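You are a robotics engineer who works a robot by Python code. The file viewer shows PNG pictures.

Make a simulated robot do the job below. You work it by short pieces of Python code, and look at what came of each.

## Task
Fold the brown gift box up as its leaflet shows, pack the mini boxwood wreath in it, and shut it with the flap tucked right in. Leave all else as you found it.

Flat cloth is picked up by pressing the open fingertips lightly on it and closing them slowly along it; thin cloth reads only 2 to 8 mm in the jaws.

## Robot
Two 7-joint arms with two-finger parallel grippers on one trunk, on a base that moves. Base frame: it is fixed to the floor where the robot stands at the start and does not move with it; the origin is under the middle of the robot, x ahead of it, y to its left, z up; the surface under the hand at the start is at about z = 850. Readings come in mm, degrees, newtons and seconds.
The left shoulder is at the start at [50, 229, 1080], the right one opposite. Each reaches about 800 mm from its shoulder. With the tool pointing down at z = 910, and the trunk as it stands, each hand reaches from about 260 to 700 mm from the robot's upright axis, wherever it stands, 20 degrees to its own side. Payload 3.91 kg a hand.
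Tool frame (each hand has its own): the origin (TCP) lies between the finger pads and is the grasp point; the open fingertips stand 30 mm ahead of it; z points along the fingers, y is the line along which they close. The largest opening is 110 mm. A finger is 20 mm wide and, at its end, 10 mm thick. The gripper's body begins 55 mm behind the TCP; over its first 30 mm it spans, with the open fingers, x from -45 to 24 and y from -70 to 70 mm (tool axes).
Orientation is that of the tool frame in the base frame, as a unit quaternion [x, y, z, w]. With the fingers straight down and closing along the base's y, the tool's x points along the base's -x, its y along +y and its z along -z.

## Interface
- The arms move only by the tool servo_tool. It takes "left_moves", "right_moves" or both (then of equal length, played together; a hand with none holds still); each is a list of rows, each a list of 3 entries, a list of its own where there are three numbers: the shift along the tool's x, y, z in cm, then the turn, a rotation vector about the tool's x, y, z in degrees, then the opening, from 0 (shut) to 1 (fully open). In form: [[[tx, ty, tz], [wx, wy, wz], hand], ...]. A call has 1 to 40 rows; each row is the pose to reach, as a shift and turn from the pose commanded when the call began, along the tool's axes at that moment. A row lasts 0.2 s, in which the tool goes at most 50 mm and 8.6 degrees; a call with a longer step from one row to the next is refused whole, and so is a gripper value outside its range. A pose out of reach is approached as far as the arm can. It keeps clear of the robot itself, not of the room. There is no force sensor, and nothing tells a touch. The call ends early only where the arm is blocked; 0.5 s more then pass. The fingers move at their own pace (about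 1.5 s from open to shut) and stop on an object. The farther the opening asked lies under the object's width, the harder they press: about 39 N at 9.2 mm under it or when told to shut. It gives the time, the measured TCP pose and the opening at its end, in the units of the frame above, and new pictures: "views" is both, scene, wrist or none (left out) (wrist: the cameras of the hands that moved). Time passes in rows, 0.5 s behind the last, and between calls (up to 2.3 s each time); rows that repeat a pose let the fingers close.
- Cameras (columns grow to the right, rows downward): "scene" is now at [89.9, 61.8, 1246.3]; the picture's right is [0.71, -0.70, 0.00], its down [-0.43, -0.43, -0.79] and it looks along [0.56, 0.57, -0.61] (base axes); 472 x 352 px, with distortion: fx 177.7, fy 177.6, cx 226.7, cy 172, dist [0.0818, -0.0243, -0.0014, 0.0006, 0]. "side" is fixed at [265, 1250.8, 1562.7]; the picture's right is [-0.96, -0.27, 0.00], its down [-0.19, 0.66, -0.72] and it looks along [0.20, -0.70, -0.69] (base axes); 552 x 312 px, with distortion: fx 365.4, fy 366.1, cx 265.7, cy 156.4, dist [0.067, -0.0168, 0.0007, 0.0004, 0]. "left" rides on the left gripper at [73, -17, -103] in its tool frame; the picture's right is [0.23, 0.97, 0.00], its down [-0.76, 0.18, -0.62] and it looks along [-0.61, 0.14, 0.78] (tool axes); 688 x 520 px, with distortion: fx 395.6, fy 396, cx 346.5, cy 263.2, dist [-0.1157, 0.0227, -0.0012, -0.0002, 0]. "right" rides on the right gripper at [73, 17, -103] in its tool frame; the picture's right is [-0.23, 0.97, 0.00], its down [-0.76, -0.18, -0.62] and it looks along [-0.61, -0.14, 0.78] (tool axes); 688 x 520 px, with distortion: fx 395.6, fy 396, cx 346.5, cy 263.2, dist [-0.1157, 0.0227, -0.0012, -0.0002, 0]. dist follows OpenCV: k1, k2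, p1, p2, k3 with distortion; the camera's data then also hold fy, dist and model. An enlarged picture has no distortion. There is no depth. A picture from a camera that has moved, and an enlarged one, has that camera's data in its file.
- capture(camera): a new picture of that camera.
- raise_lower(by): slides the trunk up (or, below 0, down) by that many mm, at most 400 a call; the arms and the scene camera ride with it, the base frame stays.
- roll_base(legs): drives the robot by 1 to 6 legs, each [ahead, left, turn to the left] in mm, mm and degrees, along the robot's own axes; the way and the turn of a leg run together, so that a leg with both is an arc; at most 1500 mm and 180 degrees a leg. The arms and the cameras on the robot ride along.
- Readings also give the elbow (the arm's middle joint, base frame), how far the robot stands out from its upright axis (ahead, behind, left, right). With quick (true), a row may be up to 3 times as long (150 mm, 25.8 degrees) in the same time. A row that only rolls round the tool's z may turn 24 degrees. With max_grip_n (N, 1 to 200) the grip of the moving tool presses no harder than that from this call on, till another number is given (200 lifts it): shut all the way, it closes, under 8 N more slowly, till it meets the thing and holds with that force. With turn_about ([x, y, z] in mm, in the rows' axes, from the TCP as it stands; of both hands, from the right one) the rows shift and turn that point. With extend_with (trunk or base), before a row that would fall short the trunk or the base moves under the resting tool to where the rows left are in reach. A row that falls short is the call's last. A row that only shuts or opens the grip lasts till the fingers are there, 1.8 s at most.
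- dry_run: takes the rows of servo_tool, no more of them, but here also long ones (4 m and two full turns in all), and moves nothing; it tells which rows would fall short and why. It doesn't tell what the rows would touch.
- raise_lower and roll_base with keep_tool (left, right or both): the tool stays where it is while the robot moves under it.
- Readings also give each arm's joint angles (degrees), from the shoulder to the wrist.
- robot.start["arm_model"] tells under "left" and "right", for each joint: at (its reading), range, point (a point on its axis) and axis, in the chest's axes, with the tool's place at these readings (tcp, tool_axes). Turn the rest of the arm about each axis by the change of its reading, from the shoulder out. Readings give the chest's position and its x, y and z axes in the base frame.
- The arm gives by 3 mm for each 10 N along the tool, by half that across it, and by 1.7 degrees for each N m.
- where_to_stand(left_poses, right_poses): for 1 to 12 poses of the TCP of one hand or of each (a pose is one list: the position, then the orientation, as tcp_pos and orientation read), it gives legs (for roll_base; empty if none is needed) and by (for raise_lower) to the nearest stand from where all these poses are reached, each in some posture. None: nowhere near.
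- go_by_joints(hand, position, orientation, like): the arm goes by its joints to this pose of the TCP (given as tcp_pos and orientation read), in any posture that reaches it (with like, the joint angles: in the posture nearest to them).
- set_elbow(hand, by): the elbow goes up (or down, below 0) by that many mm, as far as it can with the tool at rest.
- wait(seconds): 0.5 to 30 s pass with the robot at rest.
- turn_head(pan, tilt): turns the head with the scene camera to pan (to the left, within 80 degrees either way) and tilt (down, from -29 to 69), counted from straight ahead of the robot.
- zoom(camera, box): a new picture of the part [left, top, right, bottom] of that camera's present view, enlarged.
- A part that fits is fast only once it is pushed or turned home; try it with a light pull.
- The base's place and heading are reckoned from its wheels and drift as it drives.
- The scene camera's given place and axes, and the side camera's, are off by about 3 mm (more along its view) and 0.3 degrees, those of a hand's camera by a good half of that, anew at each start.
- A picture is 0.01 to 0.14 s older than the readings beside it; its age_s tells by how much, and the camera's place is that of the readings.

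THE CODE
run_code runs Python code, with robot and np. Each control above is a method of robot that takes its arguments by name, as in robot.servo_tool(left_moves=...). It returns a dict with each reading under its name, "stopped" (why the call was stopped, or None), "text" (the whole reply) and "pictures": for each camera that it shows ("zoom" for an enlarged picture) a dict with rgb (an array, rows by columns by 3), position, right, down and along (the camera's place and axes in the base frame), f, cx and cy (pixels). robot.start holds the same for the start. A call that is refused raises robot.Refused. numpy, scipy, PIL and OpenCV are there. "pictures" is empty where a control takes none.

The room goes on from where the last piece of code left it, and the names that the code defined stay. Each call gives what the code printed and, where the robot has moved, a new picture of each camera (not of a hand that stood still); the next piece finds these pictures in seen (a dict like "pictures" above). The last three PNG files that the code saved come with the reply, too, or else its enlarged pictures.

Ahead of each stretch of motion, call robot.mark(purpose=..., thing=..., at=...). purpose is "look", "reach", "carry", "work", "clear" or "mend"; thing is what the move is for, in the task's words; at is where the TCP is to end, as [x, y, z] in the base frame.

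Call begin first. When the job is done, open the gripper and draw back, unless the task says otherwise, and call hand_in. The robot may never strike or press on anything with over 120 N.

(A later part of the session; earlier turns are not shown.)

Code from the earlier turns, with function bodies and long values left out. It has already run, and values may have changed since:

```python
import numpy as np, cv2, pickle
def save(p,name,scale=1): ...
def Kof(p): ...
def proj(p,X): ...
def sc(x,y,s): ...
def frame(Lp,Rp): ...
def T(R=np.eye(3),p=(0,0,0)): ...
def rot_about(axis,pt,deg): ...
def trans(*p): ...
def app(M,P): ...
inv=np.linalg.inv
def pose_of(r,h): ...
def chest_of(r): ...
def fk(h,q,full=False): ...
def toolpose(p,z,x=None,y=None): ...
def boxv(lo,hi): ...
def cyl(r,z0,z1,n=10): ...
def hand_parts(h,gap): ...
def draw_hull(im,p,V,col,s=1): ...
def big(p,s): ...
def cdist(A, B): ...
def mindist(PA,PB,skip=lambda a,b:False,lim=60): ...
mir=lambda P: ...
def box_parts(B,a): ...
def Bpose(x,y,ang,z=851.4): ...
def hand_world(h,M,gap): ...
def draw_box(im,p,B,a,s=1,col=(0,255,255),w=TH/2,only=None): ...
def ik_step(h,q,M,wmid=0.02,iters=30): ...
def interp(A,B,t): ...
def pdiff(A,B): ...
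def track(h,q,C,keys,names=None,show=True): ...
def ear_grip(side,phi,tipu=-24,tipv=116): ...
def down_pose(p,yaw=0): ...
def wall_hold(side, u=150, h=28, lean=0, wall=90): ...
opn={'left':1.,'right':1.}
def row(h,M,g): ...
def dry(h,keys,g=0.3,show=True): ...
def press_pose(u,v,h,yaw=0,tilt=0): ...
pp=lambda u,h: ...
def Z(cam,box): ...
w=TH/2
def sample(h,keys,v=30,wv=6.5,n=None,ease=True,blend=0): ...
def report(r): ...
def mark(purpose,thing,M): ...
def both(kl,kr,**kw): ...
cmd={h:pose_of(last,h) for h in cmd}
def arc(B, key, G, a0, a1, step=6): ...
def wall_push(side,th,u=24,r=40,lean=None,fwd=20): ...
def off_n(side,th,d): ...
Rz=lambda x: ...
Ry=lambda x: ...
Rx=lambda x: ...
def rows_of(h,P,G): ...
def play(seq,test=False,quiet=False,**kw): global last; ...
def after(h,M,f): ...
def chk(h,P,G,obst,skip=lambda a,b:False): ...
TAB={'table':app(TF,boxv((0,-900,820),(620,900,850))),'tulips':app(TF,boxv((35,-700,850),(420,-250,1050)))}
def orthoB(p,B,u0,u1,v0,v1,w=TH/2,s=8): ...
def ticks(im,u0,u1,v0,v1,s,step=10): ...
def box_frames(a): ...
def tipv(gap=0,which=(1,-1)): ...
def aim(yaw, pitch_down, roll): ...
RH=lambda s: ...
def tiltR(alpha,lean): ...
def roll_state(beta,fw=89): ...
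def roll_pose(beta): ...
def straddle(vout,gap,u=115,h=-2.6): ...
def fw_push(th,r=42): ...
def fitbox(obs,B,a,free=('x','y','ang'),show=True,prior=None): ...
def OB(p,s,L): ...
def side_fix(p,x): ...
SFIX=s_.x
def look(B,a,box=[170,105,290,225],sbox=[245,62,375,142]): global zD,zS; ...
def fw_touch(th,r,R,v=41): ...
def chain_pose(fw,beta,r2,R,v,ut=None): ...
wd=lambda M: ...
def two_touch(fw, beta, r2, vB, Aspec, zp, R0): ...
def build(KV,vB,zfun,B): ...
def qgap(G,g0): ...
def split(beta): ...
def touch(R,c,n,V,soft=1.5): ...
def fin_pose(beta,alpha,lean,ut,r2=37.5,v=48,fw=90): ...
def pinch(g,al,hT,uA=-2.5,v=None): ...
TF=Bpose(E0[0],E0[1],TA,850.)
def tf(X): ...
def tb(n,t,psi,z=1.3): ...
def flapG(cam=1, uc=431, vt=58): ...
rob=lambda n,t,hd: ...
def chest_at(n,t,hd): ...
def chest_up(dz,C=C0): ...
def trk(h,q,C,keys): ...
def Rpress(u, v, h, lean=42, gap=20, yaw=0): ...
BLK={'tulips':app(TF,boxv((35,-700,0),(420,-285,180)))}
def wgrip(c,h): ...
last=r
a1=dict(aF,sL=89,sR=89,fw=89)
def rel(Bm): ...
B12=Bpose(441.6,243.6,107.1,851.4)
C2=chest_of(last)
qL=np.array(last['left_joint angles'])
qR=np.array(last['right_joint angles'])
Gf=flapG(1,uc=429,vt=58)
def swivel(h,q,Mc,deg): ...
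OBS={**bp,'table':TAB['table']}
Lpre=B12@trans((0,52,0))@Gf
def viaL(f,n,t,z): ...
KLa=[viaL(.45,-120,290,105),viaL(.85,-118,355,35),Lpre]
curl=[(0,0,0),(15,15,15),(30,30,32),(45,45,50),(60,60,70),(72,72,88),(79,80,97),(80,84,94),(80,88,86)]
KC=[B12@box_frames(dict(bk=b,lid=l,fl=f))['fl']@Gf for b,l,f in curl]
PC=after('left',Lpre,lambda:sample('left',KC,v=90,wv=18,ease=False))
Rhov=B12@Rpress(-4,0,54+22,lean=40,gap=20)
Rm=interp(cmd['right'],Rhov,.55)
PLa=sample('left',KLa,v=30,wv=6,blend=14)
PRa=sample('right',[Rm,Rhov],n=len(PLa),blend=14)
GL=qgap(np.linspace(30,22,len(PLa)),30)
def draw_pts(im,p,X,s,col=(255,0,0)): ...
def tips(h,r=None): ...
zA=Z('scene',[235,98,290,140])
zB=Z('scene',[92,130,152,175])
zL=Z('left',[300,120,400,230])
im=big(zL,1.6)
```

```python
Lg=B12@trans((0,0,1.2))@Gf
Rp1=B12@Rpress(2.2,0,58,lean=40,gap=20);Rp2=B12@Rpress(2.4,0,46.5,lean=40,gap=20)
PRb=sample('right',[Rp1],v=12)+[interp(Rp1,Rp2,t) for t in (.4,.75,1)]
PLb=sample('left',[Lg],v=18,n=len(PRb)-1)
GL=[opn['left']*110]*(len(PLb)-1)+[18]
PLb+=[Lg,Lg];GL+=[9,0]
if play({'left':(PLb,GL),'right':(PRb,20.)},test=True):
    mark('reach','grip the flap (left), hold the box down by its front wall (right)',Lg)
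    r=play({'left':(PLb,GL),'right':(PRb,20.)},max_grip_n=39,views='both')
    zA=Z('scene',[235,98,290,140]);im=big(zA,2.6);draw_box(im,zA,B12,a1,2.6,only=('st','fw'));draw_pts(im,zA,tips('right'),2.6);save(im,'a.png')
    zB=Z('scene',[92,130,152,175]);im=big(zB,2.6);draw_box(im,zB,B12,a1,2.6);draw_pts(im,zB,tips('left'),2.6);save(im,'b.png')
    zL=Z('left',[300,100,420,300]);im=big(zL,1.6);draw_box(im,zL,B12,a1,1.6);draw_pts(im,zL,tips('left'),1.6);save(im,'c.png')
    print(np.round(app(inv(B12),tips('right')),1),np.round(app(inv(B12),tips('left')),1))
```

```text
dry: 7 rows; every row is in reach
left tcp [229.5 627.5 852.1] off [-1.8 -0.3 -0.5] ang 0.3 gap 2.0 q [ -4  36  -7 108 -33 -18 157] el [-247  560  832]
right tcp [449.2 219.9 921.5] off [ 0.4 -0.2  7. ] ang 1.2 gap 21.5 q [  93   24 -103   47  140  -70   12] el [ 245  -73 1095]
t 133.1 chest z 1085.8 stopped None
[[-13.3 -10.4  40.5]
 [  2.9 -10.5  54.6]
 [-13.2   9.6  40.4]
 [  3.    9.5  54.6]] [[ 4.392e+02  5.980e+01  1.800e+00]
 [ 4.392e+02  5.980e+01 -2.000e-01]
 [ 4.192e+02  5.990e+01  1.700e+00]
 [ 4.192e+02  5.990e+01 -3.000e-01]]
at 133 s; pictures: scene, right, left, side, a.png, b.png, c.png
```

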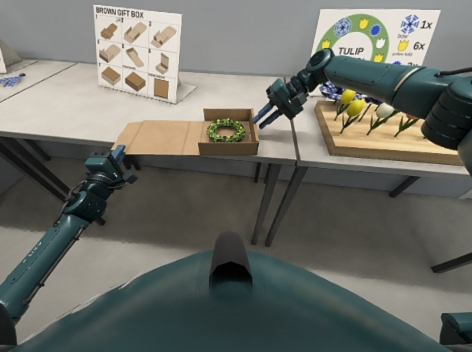

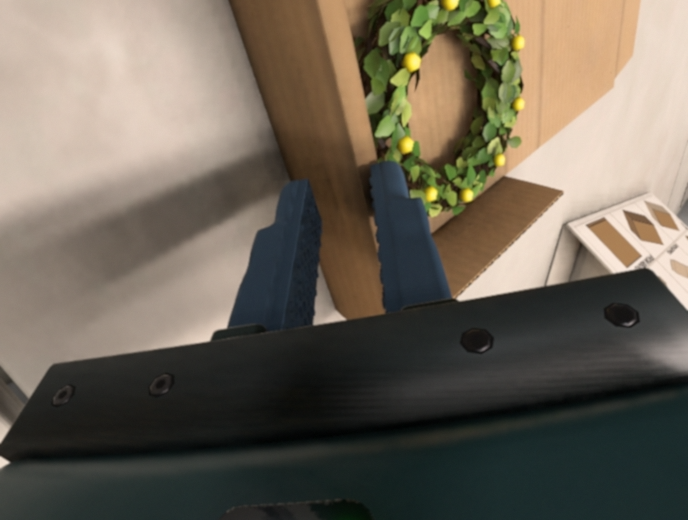

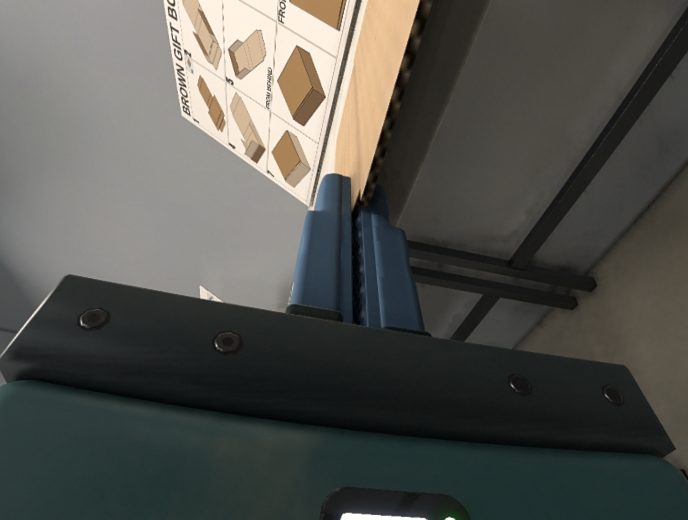

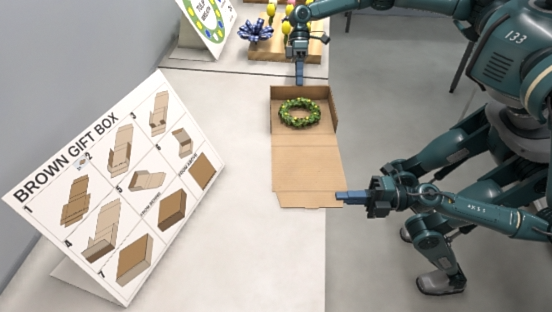

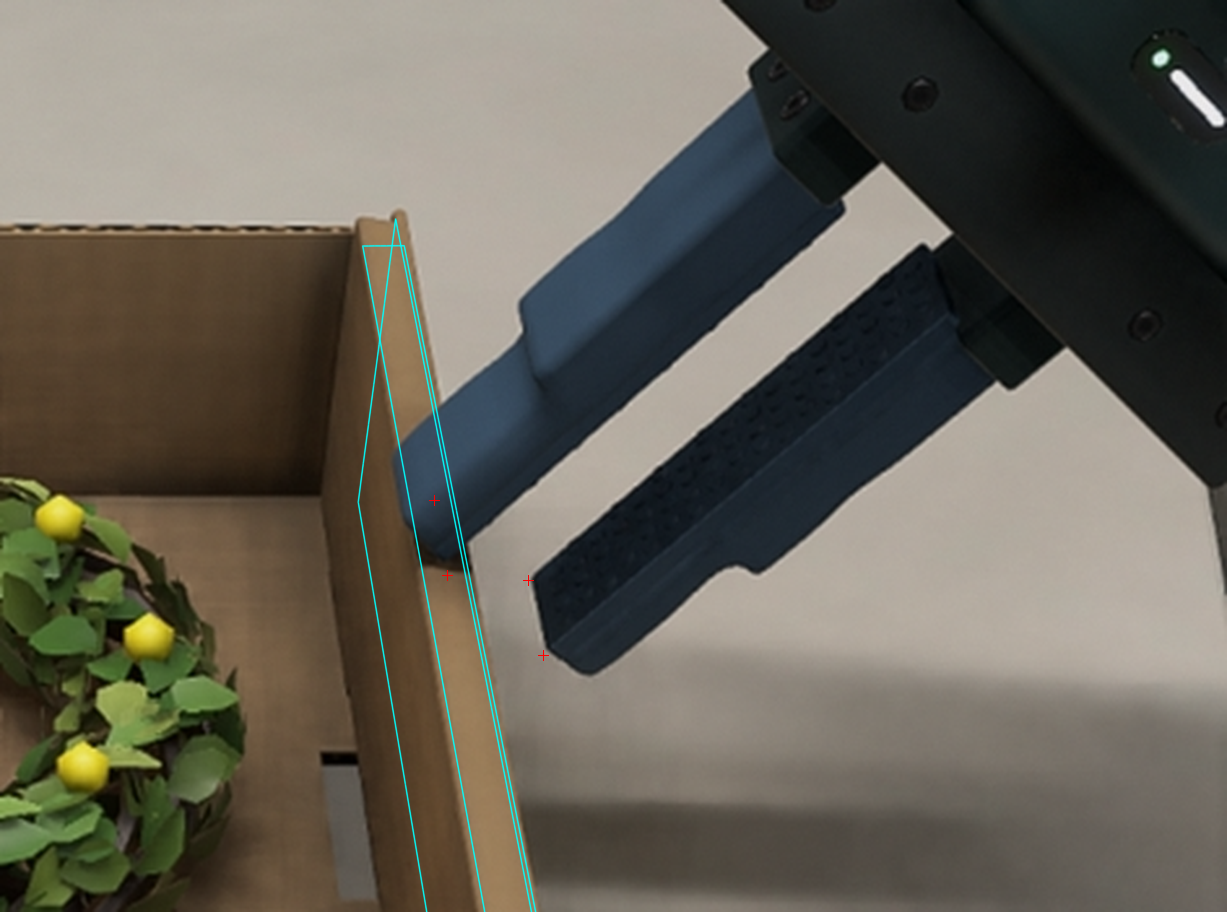

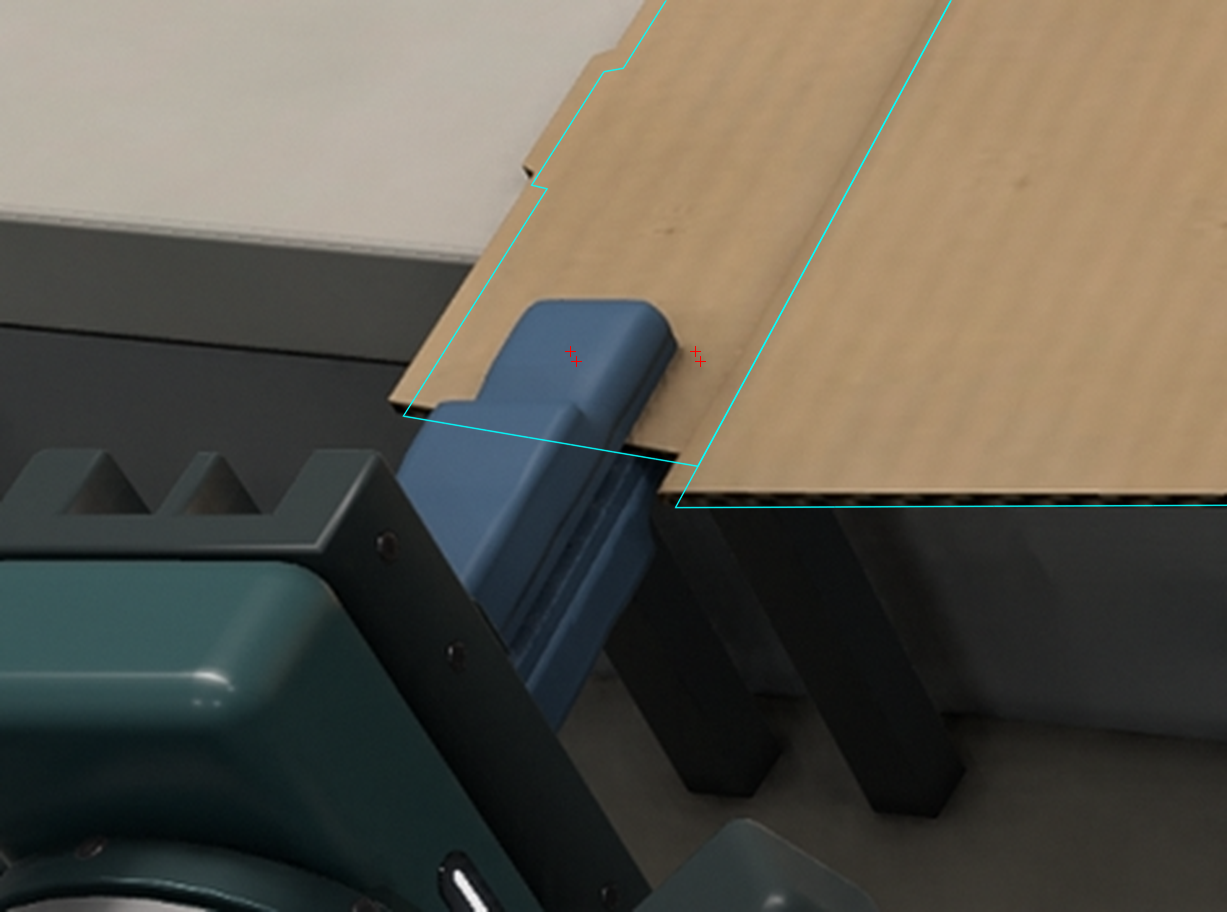

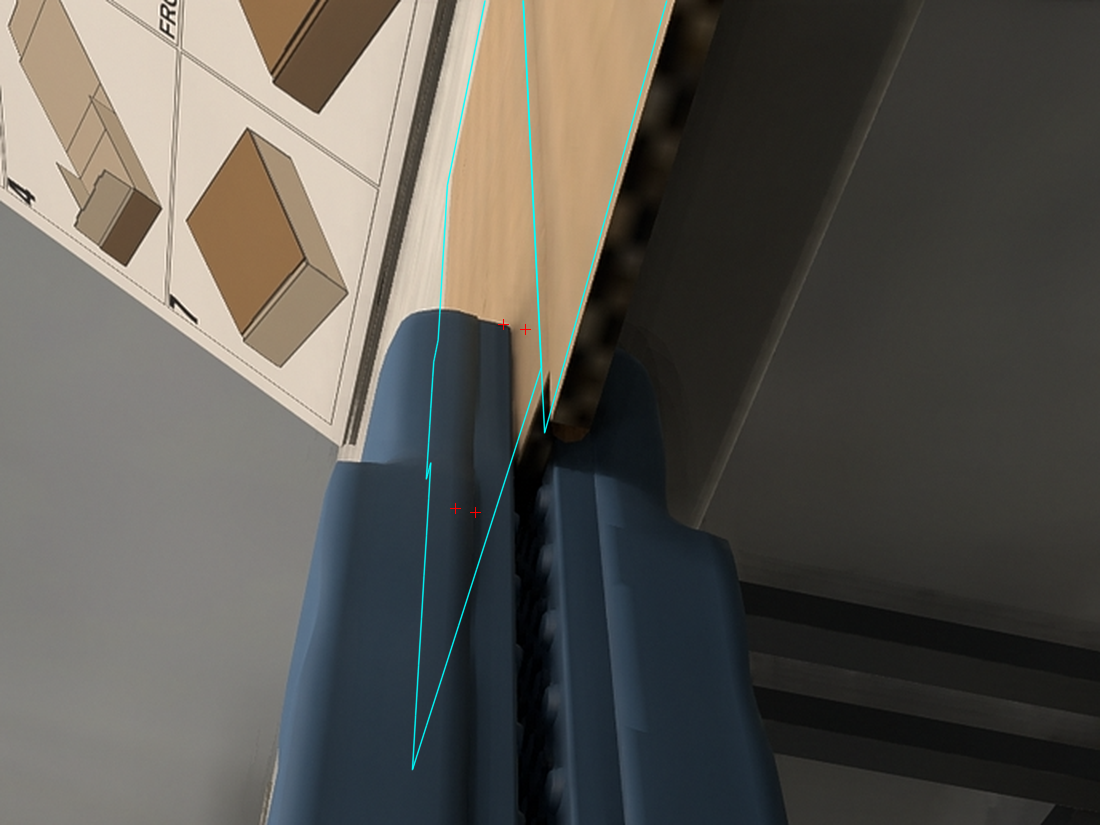

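```python
def ang(b,l,f): return dict(a1,bk=b,lid=l,fl=f)
def Lat(b,l,f,B=None,G=None): return (B12 if B is None else B)@box_frames(ang(b,l,f))['fl']@(Gf if G is None else G)
def flappts(b,l,f): return np.round(app(box_frames(ang(b,l,f))['fl'],[(409,0,0),(460,0,-w),(463,0,-w)])[:,[0,2]],1).tolist()
hr=hand_world('right',pose_of(last,'right'),21.5)
TABL={'table':TAB['table']}
for c in [(0,0,0),(5,5,5),(15,15,15),(30,30,31),(45,45,48),(60,60,67),(68,68,80),(73,73,89),(77,77,95),(79,80,97),(80,82,95),(80,85,91),(80,88,87),(80,89,85)]:
    M=Lat(*c);hl=hand_world('left',M,2.7);bp_=box_parts(B12,ang(*c))
    fix={k:bp_[k] for k in ('sL','sR','fw','st','iw','base')}
    print(c,flappts(*c),'L-box',mindist(hl,fix),'L-lid',mindist(hl,{'lid':bp_['lid']})[0],'L-tab',mindist(hl,TABL)[0],'L-R',mindist(hl,hr)[0],'fl-R',mindist({k:bp_[k] for k in('fl','lid')},hr)[0])
```

```text
(0, 0, 0) [[409.0, 0.0], [460.0, -1.4], [463.0, -1.4]] L-box (60, None, None) L-lid 9.0 L-tab 18.3 L-R 60 fl-R 60
(5, 5, 5) [[406.2, 34.6], [455.8, 46.5], [458.7, 47.2]] L-box (60, None, None) L-lid 8.9 L-tab 33.1 L-R 60 fl-R 60
(15, 15, 15) [[384.1, 100.0], [421.1, 135.1], [423.3, 137.2]] L-box (60, None, None) L-lid 8.7 L-tab 60 L-R 60 fl-R 60
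(30, 30, 31) [[315.8, 176.0], [316.2, 227.0], [316.2, 230.0]] L-box (60, None, None) L-lid 8.3 L-tab 60 L-R 60 fl-R 60
(45, 45, 48) [[221.2, 210.2], [184.2, 245.3], [182.0, 247.3]] L-box (60, None, None) L-lid 8.0 L-tab 60 L-R 60 fl-R 60
(60, 60, 67) [[124.0, 195.7], [73.2, 190.8], [70.2, 190.5]] L-box (60, None, None) L-lid 7.8 L-tab 60 L-R 60 fl-R 60
(68, 68, 80) [[79.5, 169.5], [37.4, 140.7], [35.0, 138.9]] L-box (60, None, None) L-lid 7.8 L-tab 60 L-R 60 fl-R 53.5
(73, 73, 89) [[56.2, 147.8], [25.8, 106.8], [24.1, 104.4]] L-box (np.float64(52.4), 'body', 'sL') L-lid 7.7 L-tab 60 L-R 60 fl-R 33.7
(77, 77, 95) [[40.6, 128.0], [21.0, 80.9], [19.9, 78.1]] L-box (np.float64(41.9), 'f-base', 'sL') L-lid 6.2 L-tab 60 L-R 56.0 fl-R 18.2
(79, 80, 97) [[32.7, 114.6], [19.1, 65.5], [18.4, 62.6]] L-box (np.float64(29.3), 'f-base', 'sL') L-lid 5.6 L-tab 60 L-R 50.3 fl-R 7.9
(80, 82, 95) [[28.8, 106.3], [16.0, 56.9], [15.3, 54.0]] L-box (np.float64(21.1), 'f-base', 'sL') L-lid 6.2 L-tab 60 L-R 49.1 fl-R 6.3
(80, 85, 91) [[26.2, 97.7], [12.6, 48.5], [11.9, 45.6]] L-box (np.float64(12.3), 'f-base', 'sL') L-lid 7.4 L-tab 60 L-R 48.7 fl-R 5.0
(80, 88, 87) [[24.1, 88.9], [9.6, 40.0], [8.9, 37.1]] L-box (np.float64(3.4), 'f-base', 'sL') L-lid 7.7 L-tab 56.2 L-R 48.5 fl-R 4.6
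(80, 89, 85) [[23.5, 86.0], [8.2, 37.3], [7.4, 34.5]] L-box (np.float64(0.4), 'f-base', 'sL') L-lid 7.7 L-tab 53.1 L-R 48.5 fl-R 4.3
at 133 s; pictures: none, as the robot has not moved
```

```python
cv=np.array([(0,0,0),(15,15,15),(30,30,31),(45,45,48),(60,60,67),(68,68,80),(73,73,89),(76,76,93.5)],float)
tot=cv.sum(1)
def along(s): return [np.interp(s,tot,cv[:,i]) for i in range(3)]
# step by both turn and way
ss=[0.]
while ss[-1]<tot[-1]:
    s=ss[-1];d,a=pdiff(Lat(*along(s)),Lat(*along(min(s+1,tot[-1]))));k=len(ss)
    step=min(7.6,27/max(d,1e-3))*min(1,k/3.)
    rem=tot[-1]-s
    if rem<18: step=min(step,max(2.5,rem*.42))
    ss.append(min(tot[-1],s+step))
PC=[Lat(*along(s))@trans((0,0,0)) for s in ss[1:]]
PC[0]=trans((0,0,.8))@PC[0]
print(len(PC),np.round(np.diff(ss),1))
if play({'left':(PC,0)},test=True):
    mark('work','fold the back wall, lid and flap of the brown gift box over',PC[-1])
    r=play({'left':(PC,0)},views='both')
    aN=ang(76,76,93.5)
    look(B12,aN,box=[185,75,290,165],sbox=[255,50,365,150])
    pr=robot.capture(camera='right')['pictures']['right'];im=big(pr,1.8);draw_box(im,pr,B12,aN,1.8);save(im,'c.png')
```

```text
36 [2.5 5.1 7.6 7.6 7.6 7.6 7.6 7.6 7.6 7.6 7.6 7.6 7.6 7.6 7.6 7.6 7.6 7.6
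 7.6 7.6 7.6 7.6 7.6 7.6 7.6 7.6 7.6 7.6 7.6 7.6 7.6 7.4 4.3 2.5 2.5 0.9]
dry: 36 rows; every row is in reach
left tcp [347.1 252.3 981.9] off [ 0.2  0.3 15.6] ang 2.1 gap 2.0 q [  87    3 -108   98   -5  -98  -47] el [  99  471 1068]
right tcp [447.3 220.2 916. ] off [-1.5  0.1  1.5] ang 0.1 gap 20.3 q [  92   24 -104   47  140  -70   12] el [ 243  -71 1096]
t 140.6 chest z 1088.6 stopped None
at 141 s; pictures: scene, right, left, side, a.png, b.png, c.png
```

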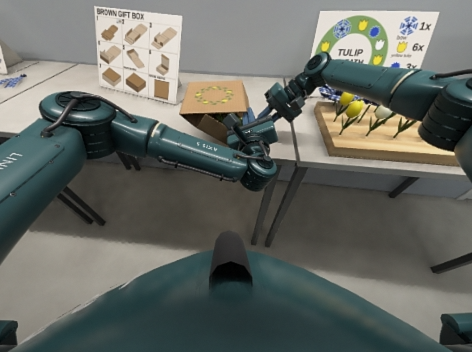

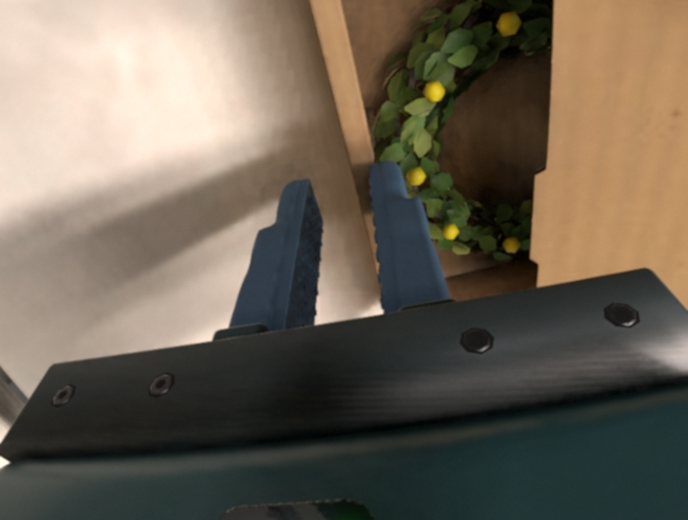

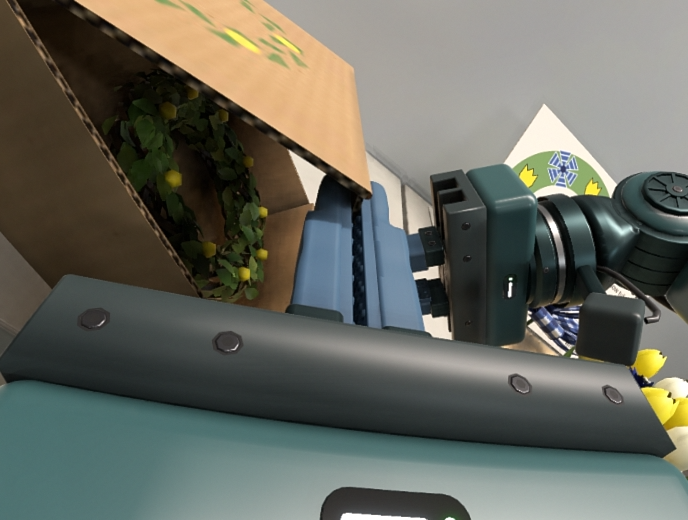

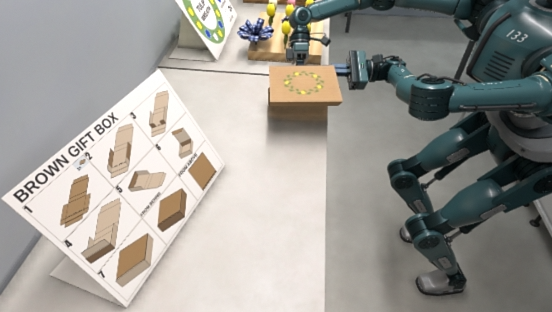

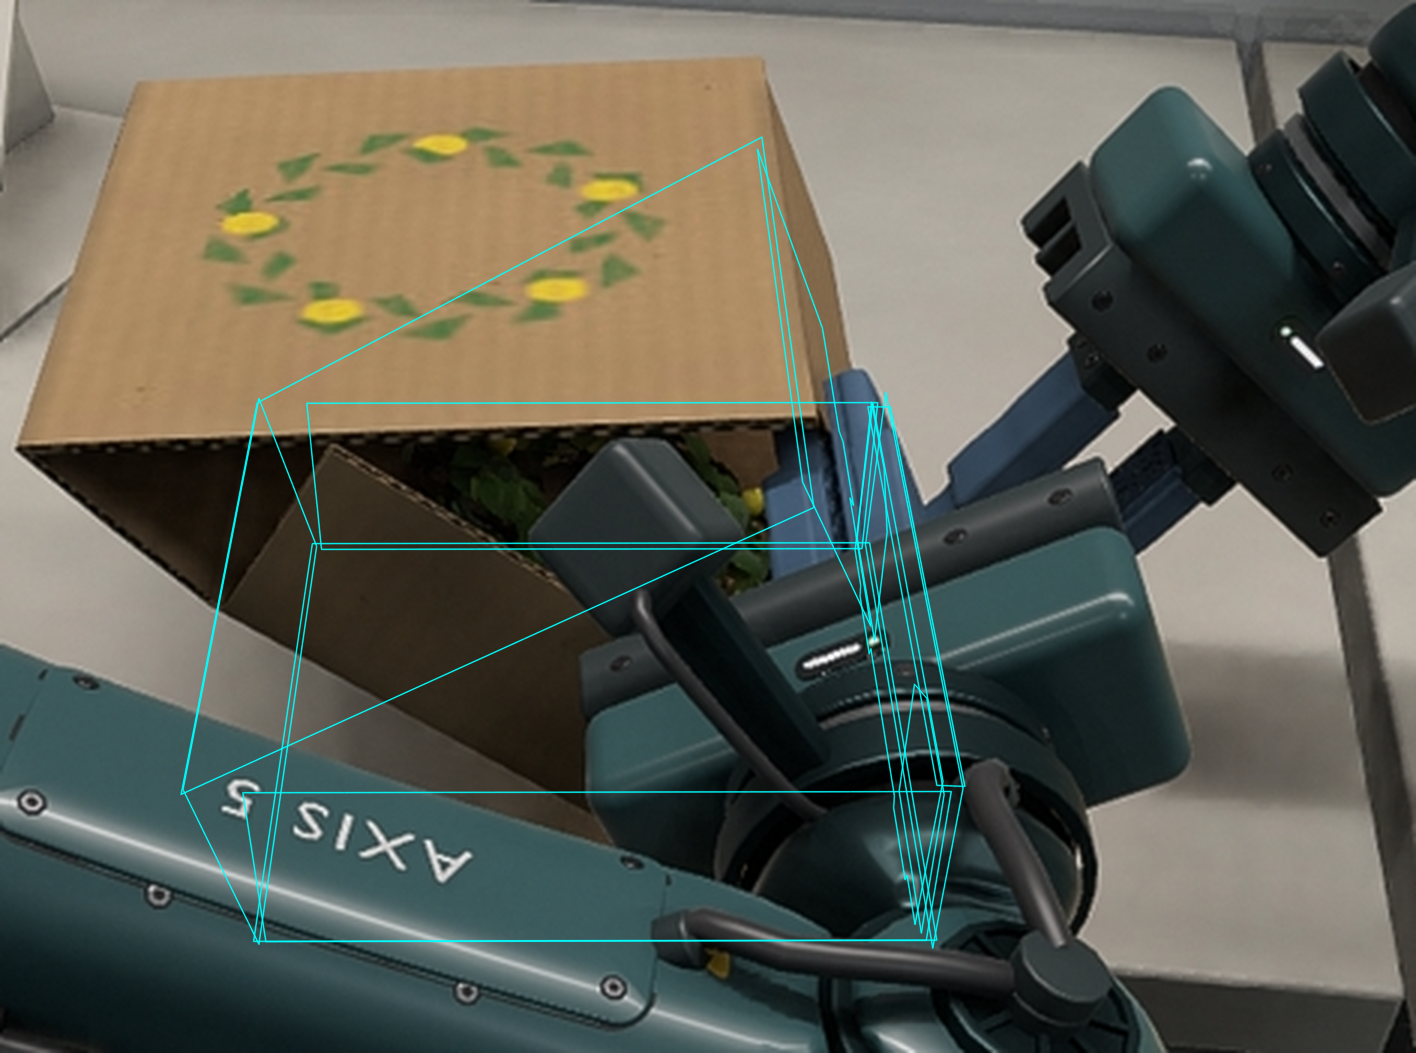

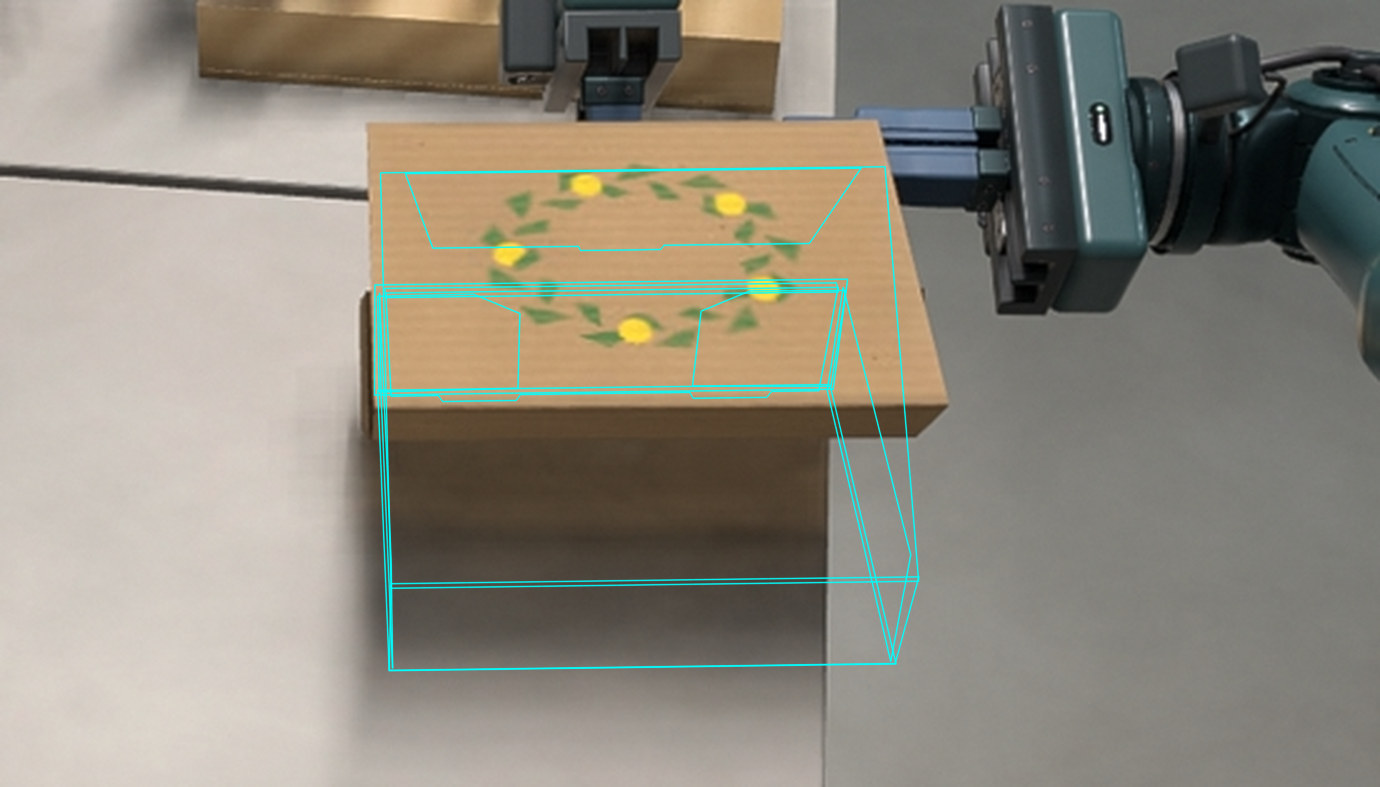

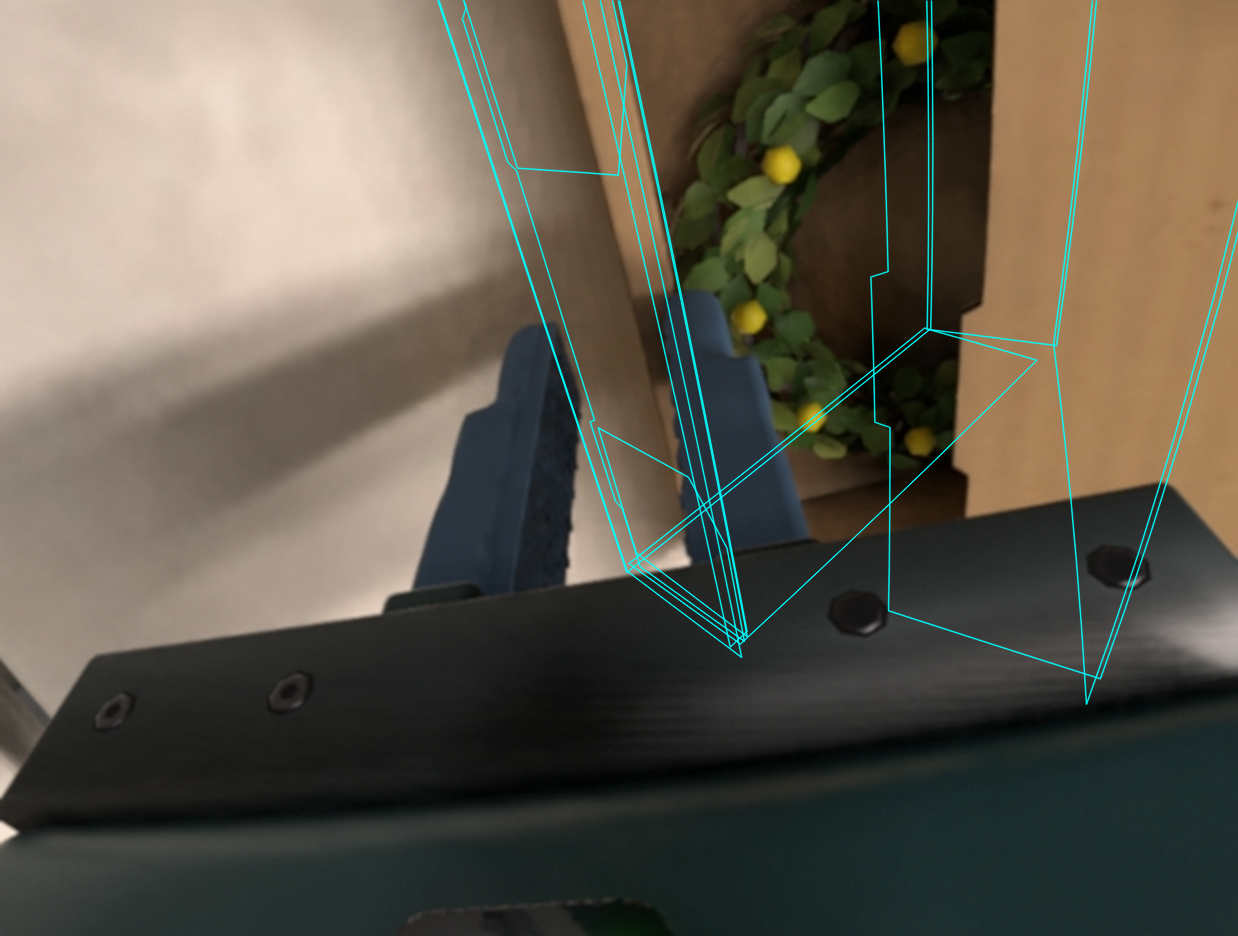

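```python
print(last['text'])
ML=pose_of(last,'left');print(np.round(inv(B12)@ML,2));print(np.round(inv(B12)@cmd['left'],2))
for i in range(-8,0): print(i,np.round(pdiff(PC[i],ML),1))
pl=robot.capture(camera='left')['pictures']['left'];print(np.round(pl['position'],1),np.round(app(ML,(73,-17,-103)),1))
save(pl,'a.png',2)
```

```text
time: 140.6
left_tcp_pos: [347.1, 252.3, 981.9]
left_orientation: [0.648, 0.251, 0.718, 0.047]
left_finger_gap: 2.0
left_joint angles: [87.3, 2.8, -108.4, 98.1, -5.1, -97.5, -47.4]
left_elbow: [98.8, 470.6, 1067.7]
right_tcp_pos: [447.3, 220.2, 916.0]
right_orientation: [-0.14, 0.929, 0.339, -0.051]
right_finger_gap: 20.3
right_joint angles: [92.4, 23.8, -103.7, 47.3, 139.7, -69.9, 12.5]
right_elbow: [242.9, -70.9, 1096.3]
left joints allow a turn about the tool's z of: [150.0, -270.0]
trunk travel left (down, up): [-306.0, 197.0]
robot x, y, heading: [-181.5, 153.4, 17.0]
stands out: [666.0, 295.0, 295.0, 401.0]
chest position: [-183.0, 152.0, 1088.6]
chest axes: [[0.9572, 0.2895, 0.0029], [-0.2895, 0.9572, -0.0005], [-0.003, -0.0004, 1.0]]
head pan, tilt: [0.1, 48.0]
[[ 4.200e-01 -9.100e-01  1.000e-02  3.610e+01]
 [ 3.000e-02  1.000e-02 -1.000e+00  8.776e+01]
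 [ 9.100e-01  4.200e-01  3.000e-02  1.305e+02]
 [ 0.000e+00  0.000e+00  0.000e+00  1.000e+00]]
[[  0.41  -0.91   0.    35.9 ]
 [ -0.     0.    -1.    88.  ]
 [  0.91   0.41   0.   114.95]
 [  0.     0.     0.     1.  ]]
-8 [44.4 32.3]
-7 [31.  24.8]
-6 [18.4 17.2]
-5 [8.3 9.9]
-4 [7.7 5.8]
-3 [10.5  3.6]
-2 [14.2  2.1]
-1 [15.6  2.1]
[ 232.   264.1 1036.9] [[ 233.1  264.9 1037.3]]
at 141 s; pictures: a.png
```

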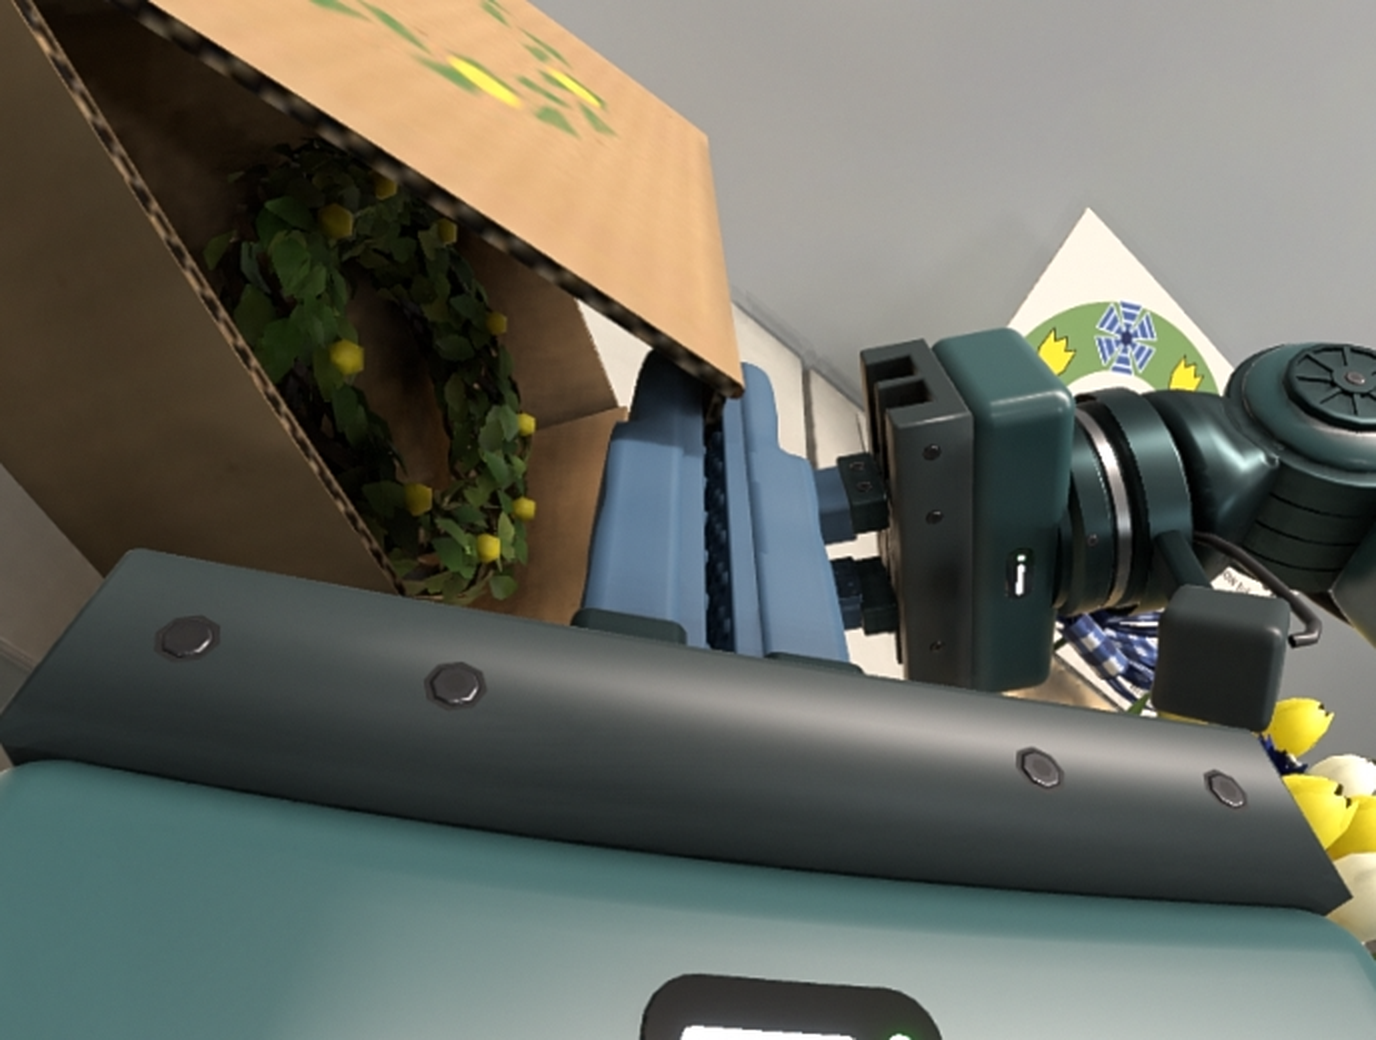

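```python
print(robot.dry_run(left_moves=[[[0,0,0],[0,0,0],0]])['text'])
for dz in (-10,-30,-50):
    play({'left':([trans((0,0,dz))@cmd['left']],0)},test=True)
d=robot.dry_run(left_moves=[[[0,0,0],[0,0,0],0]]);print({k:v for k,v in d.items() if k not in('pictures','text')})
zD2=side_fix(Z('side',[320,30,552,160]),SFIX);save(zD2,'a.png',2.5)
zS2=Z('scene',[20,60,330,240]);save(zS2,'b.png',3)
E,pts,axs=fk('left',np.array(last['left_joint angles']),True);C3=chest_of(last);print(np.round(app(inv(B12)@C3,pts)),np.round(inv(B12)@C3@E,2))
```

```text
every row is in reach
dry: 1 rows; every row is in reach
dry: 1 rows; every row is in reach
dry: 1 rows; every row is in reach
{'stopped': None, 'every row is in reach': ''}
[[260. 573. 237.]
 [325. 573. 237.]
 [329. 480. 233.]
 [320. 263. 217.]
 [227. 254. 186.]
 [ 34. 277. 123.]
 [ 35. 222. 125.]] [[ 4.2000e-01 -9.1000e-01  1.0000e-02  3.5520e+01]
 [ 4.0000e-02  1.0000e-02 -1.0000e+00  8.7050e+01]
 [ 9.1000e-01  4.2000e-01  4.0000e-02  1.3004e+02]
 [ 0.0000e+00  0.0000e+00  0.0000e+00  1.0000e+00]]
at 141 s; pictures: scene, side, a.png, b.png
```

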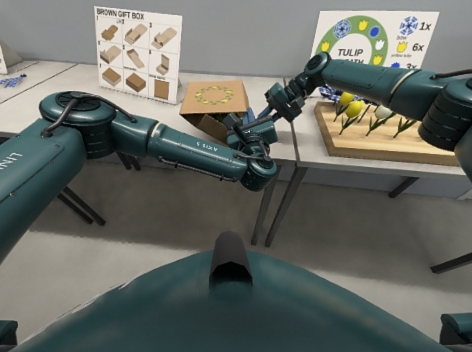

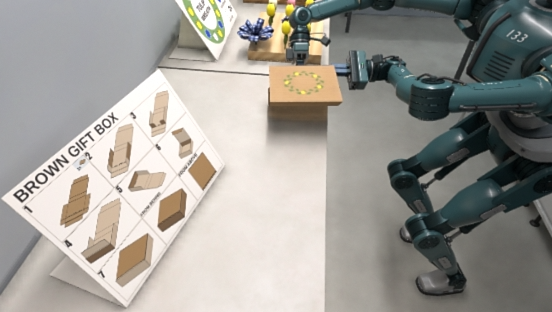

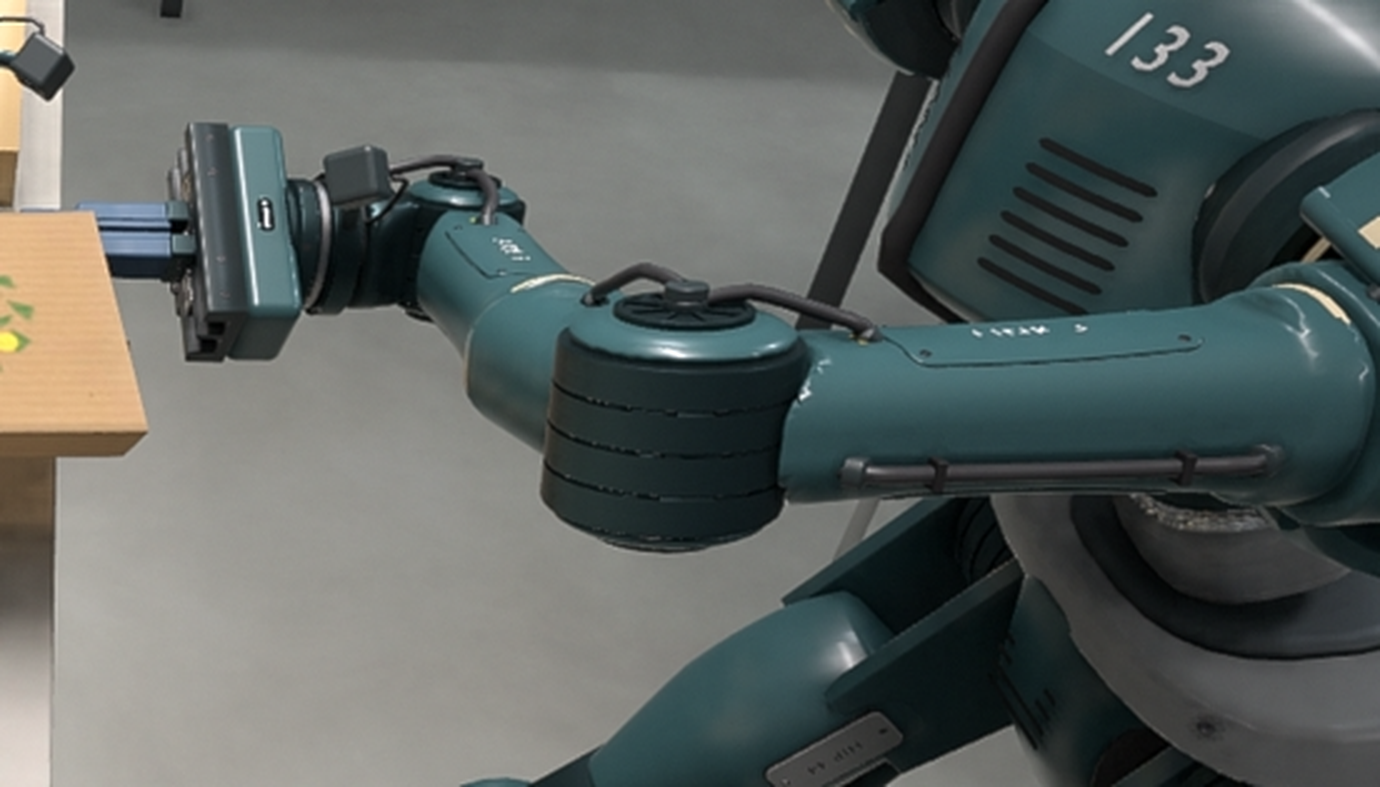

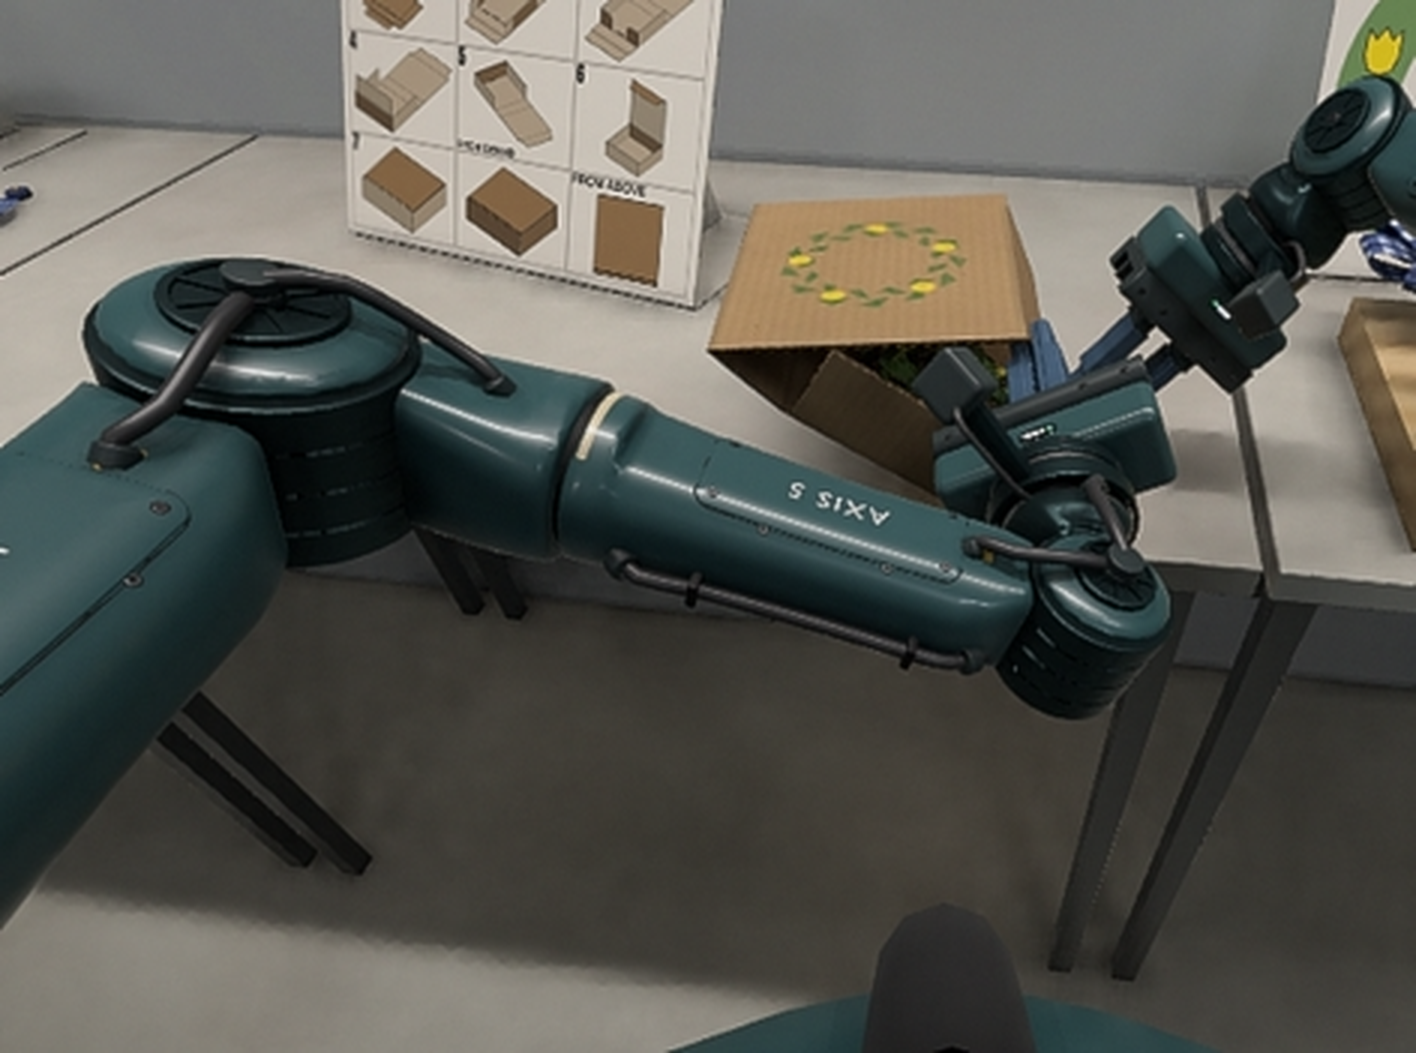

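```python
r=robot.wait(seconds=0.5);last=r;report(r)
print(np.round(inv(B12)@pose_of(r,'left'),2))
```

```text
left tcp [346.1 252.5 981.2] off [-0.8  0.5 14.9] ang 2.1 gap 2.0 q [  87    3 -108   98   -5  -98  -47] el [  98  473 1067]
right tcp [447.4 220.3 916.1] off [-1.4  0.2  1.6] ang 0.1 gap 20.2 q [  92   24 -104   47  140  -70   12] el [ 243  -71 1096]
t 141.1 chest z 1088.4 stopped None
[[ 4.200e-01 -9.100e-01  1.000e-02  3.659e+01]
 [ 3.000e-02  1.000e-02 -1.000e+00  8.866e+01]
 [ 9.100e-01  4.200e-01  4.000e-02  1.298e+02]
 [ 0.000e+00  0.000e+00  0.000e+00  1.000e+00]]
at 141 s; pictures: scene, side
```

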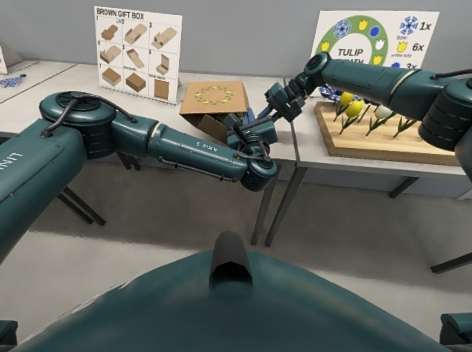

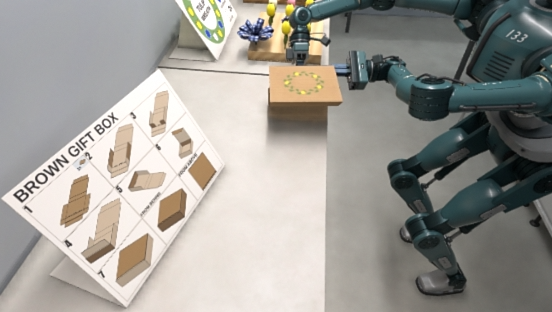

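```python
zA=Z('scene',[175,72,275,150]);save(zA,'a.png',3)
pr=robot.capture(camera='right')['pictures']['right'];save(pr,'b.png',2)
pl=robot.capture(camera='left')['pictures']['left'];zl=Z('left',[0,0,400,300]);im=np.clip((zl['rgb']/255.)**0.6*255,0,255).astype(np.uint8);save(im,'c.png',2)
```

```text
at 141 s; pictures: a.png, b.png, c.png
```

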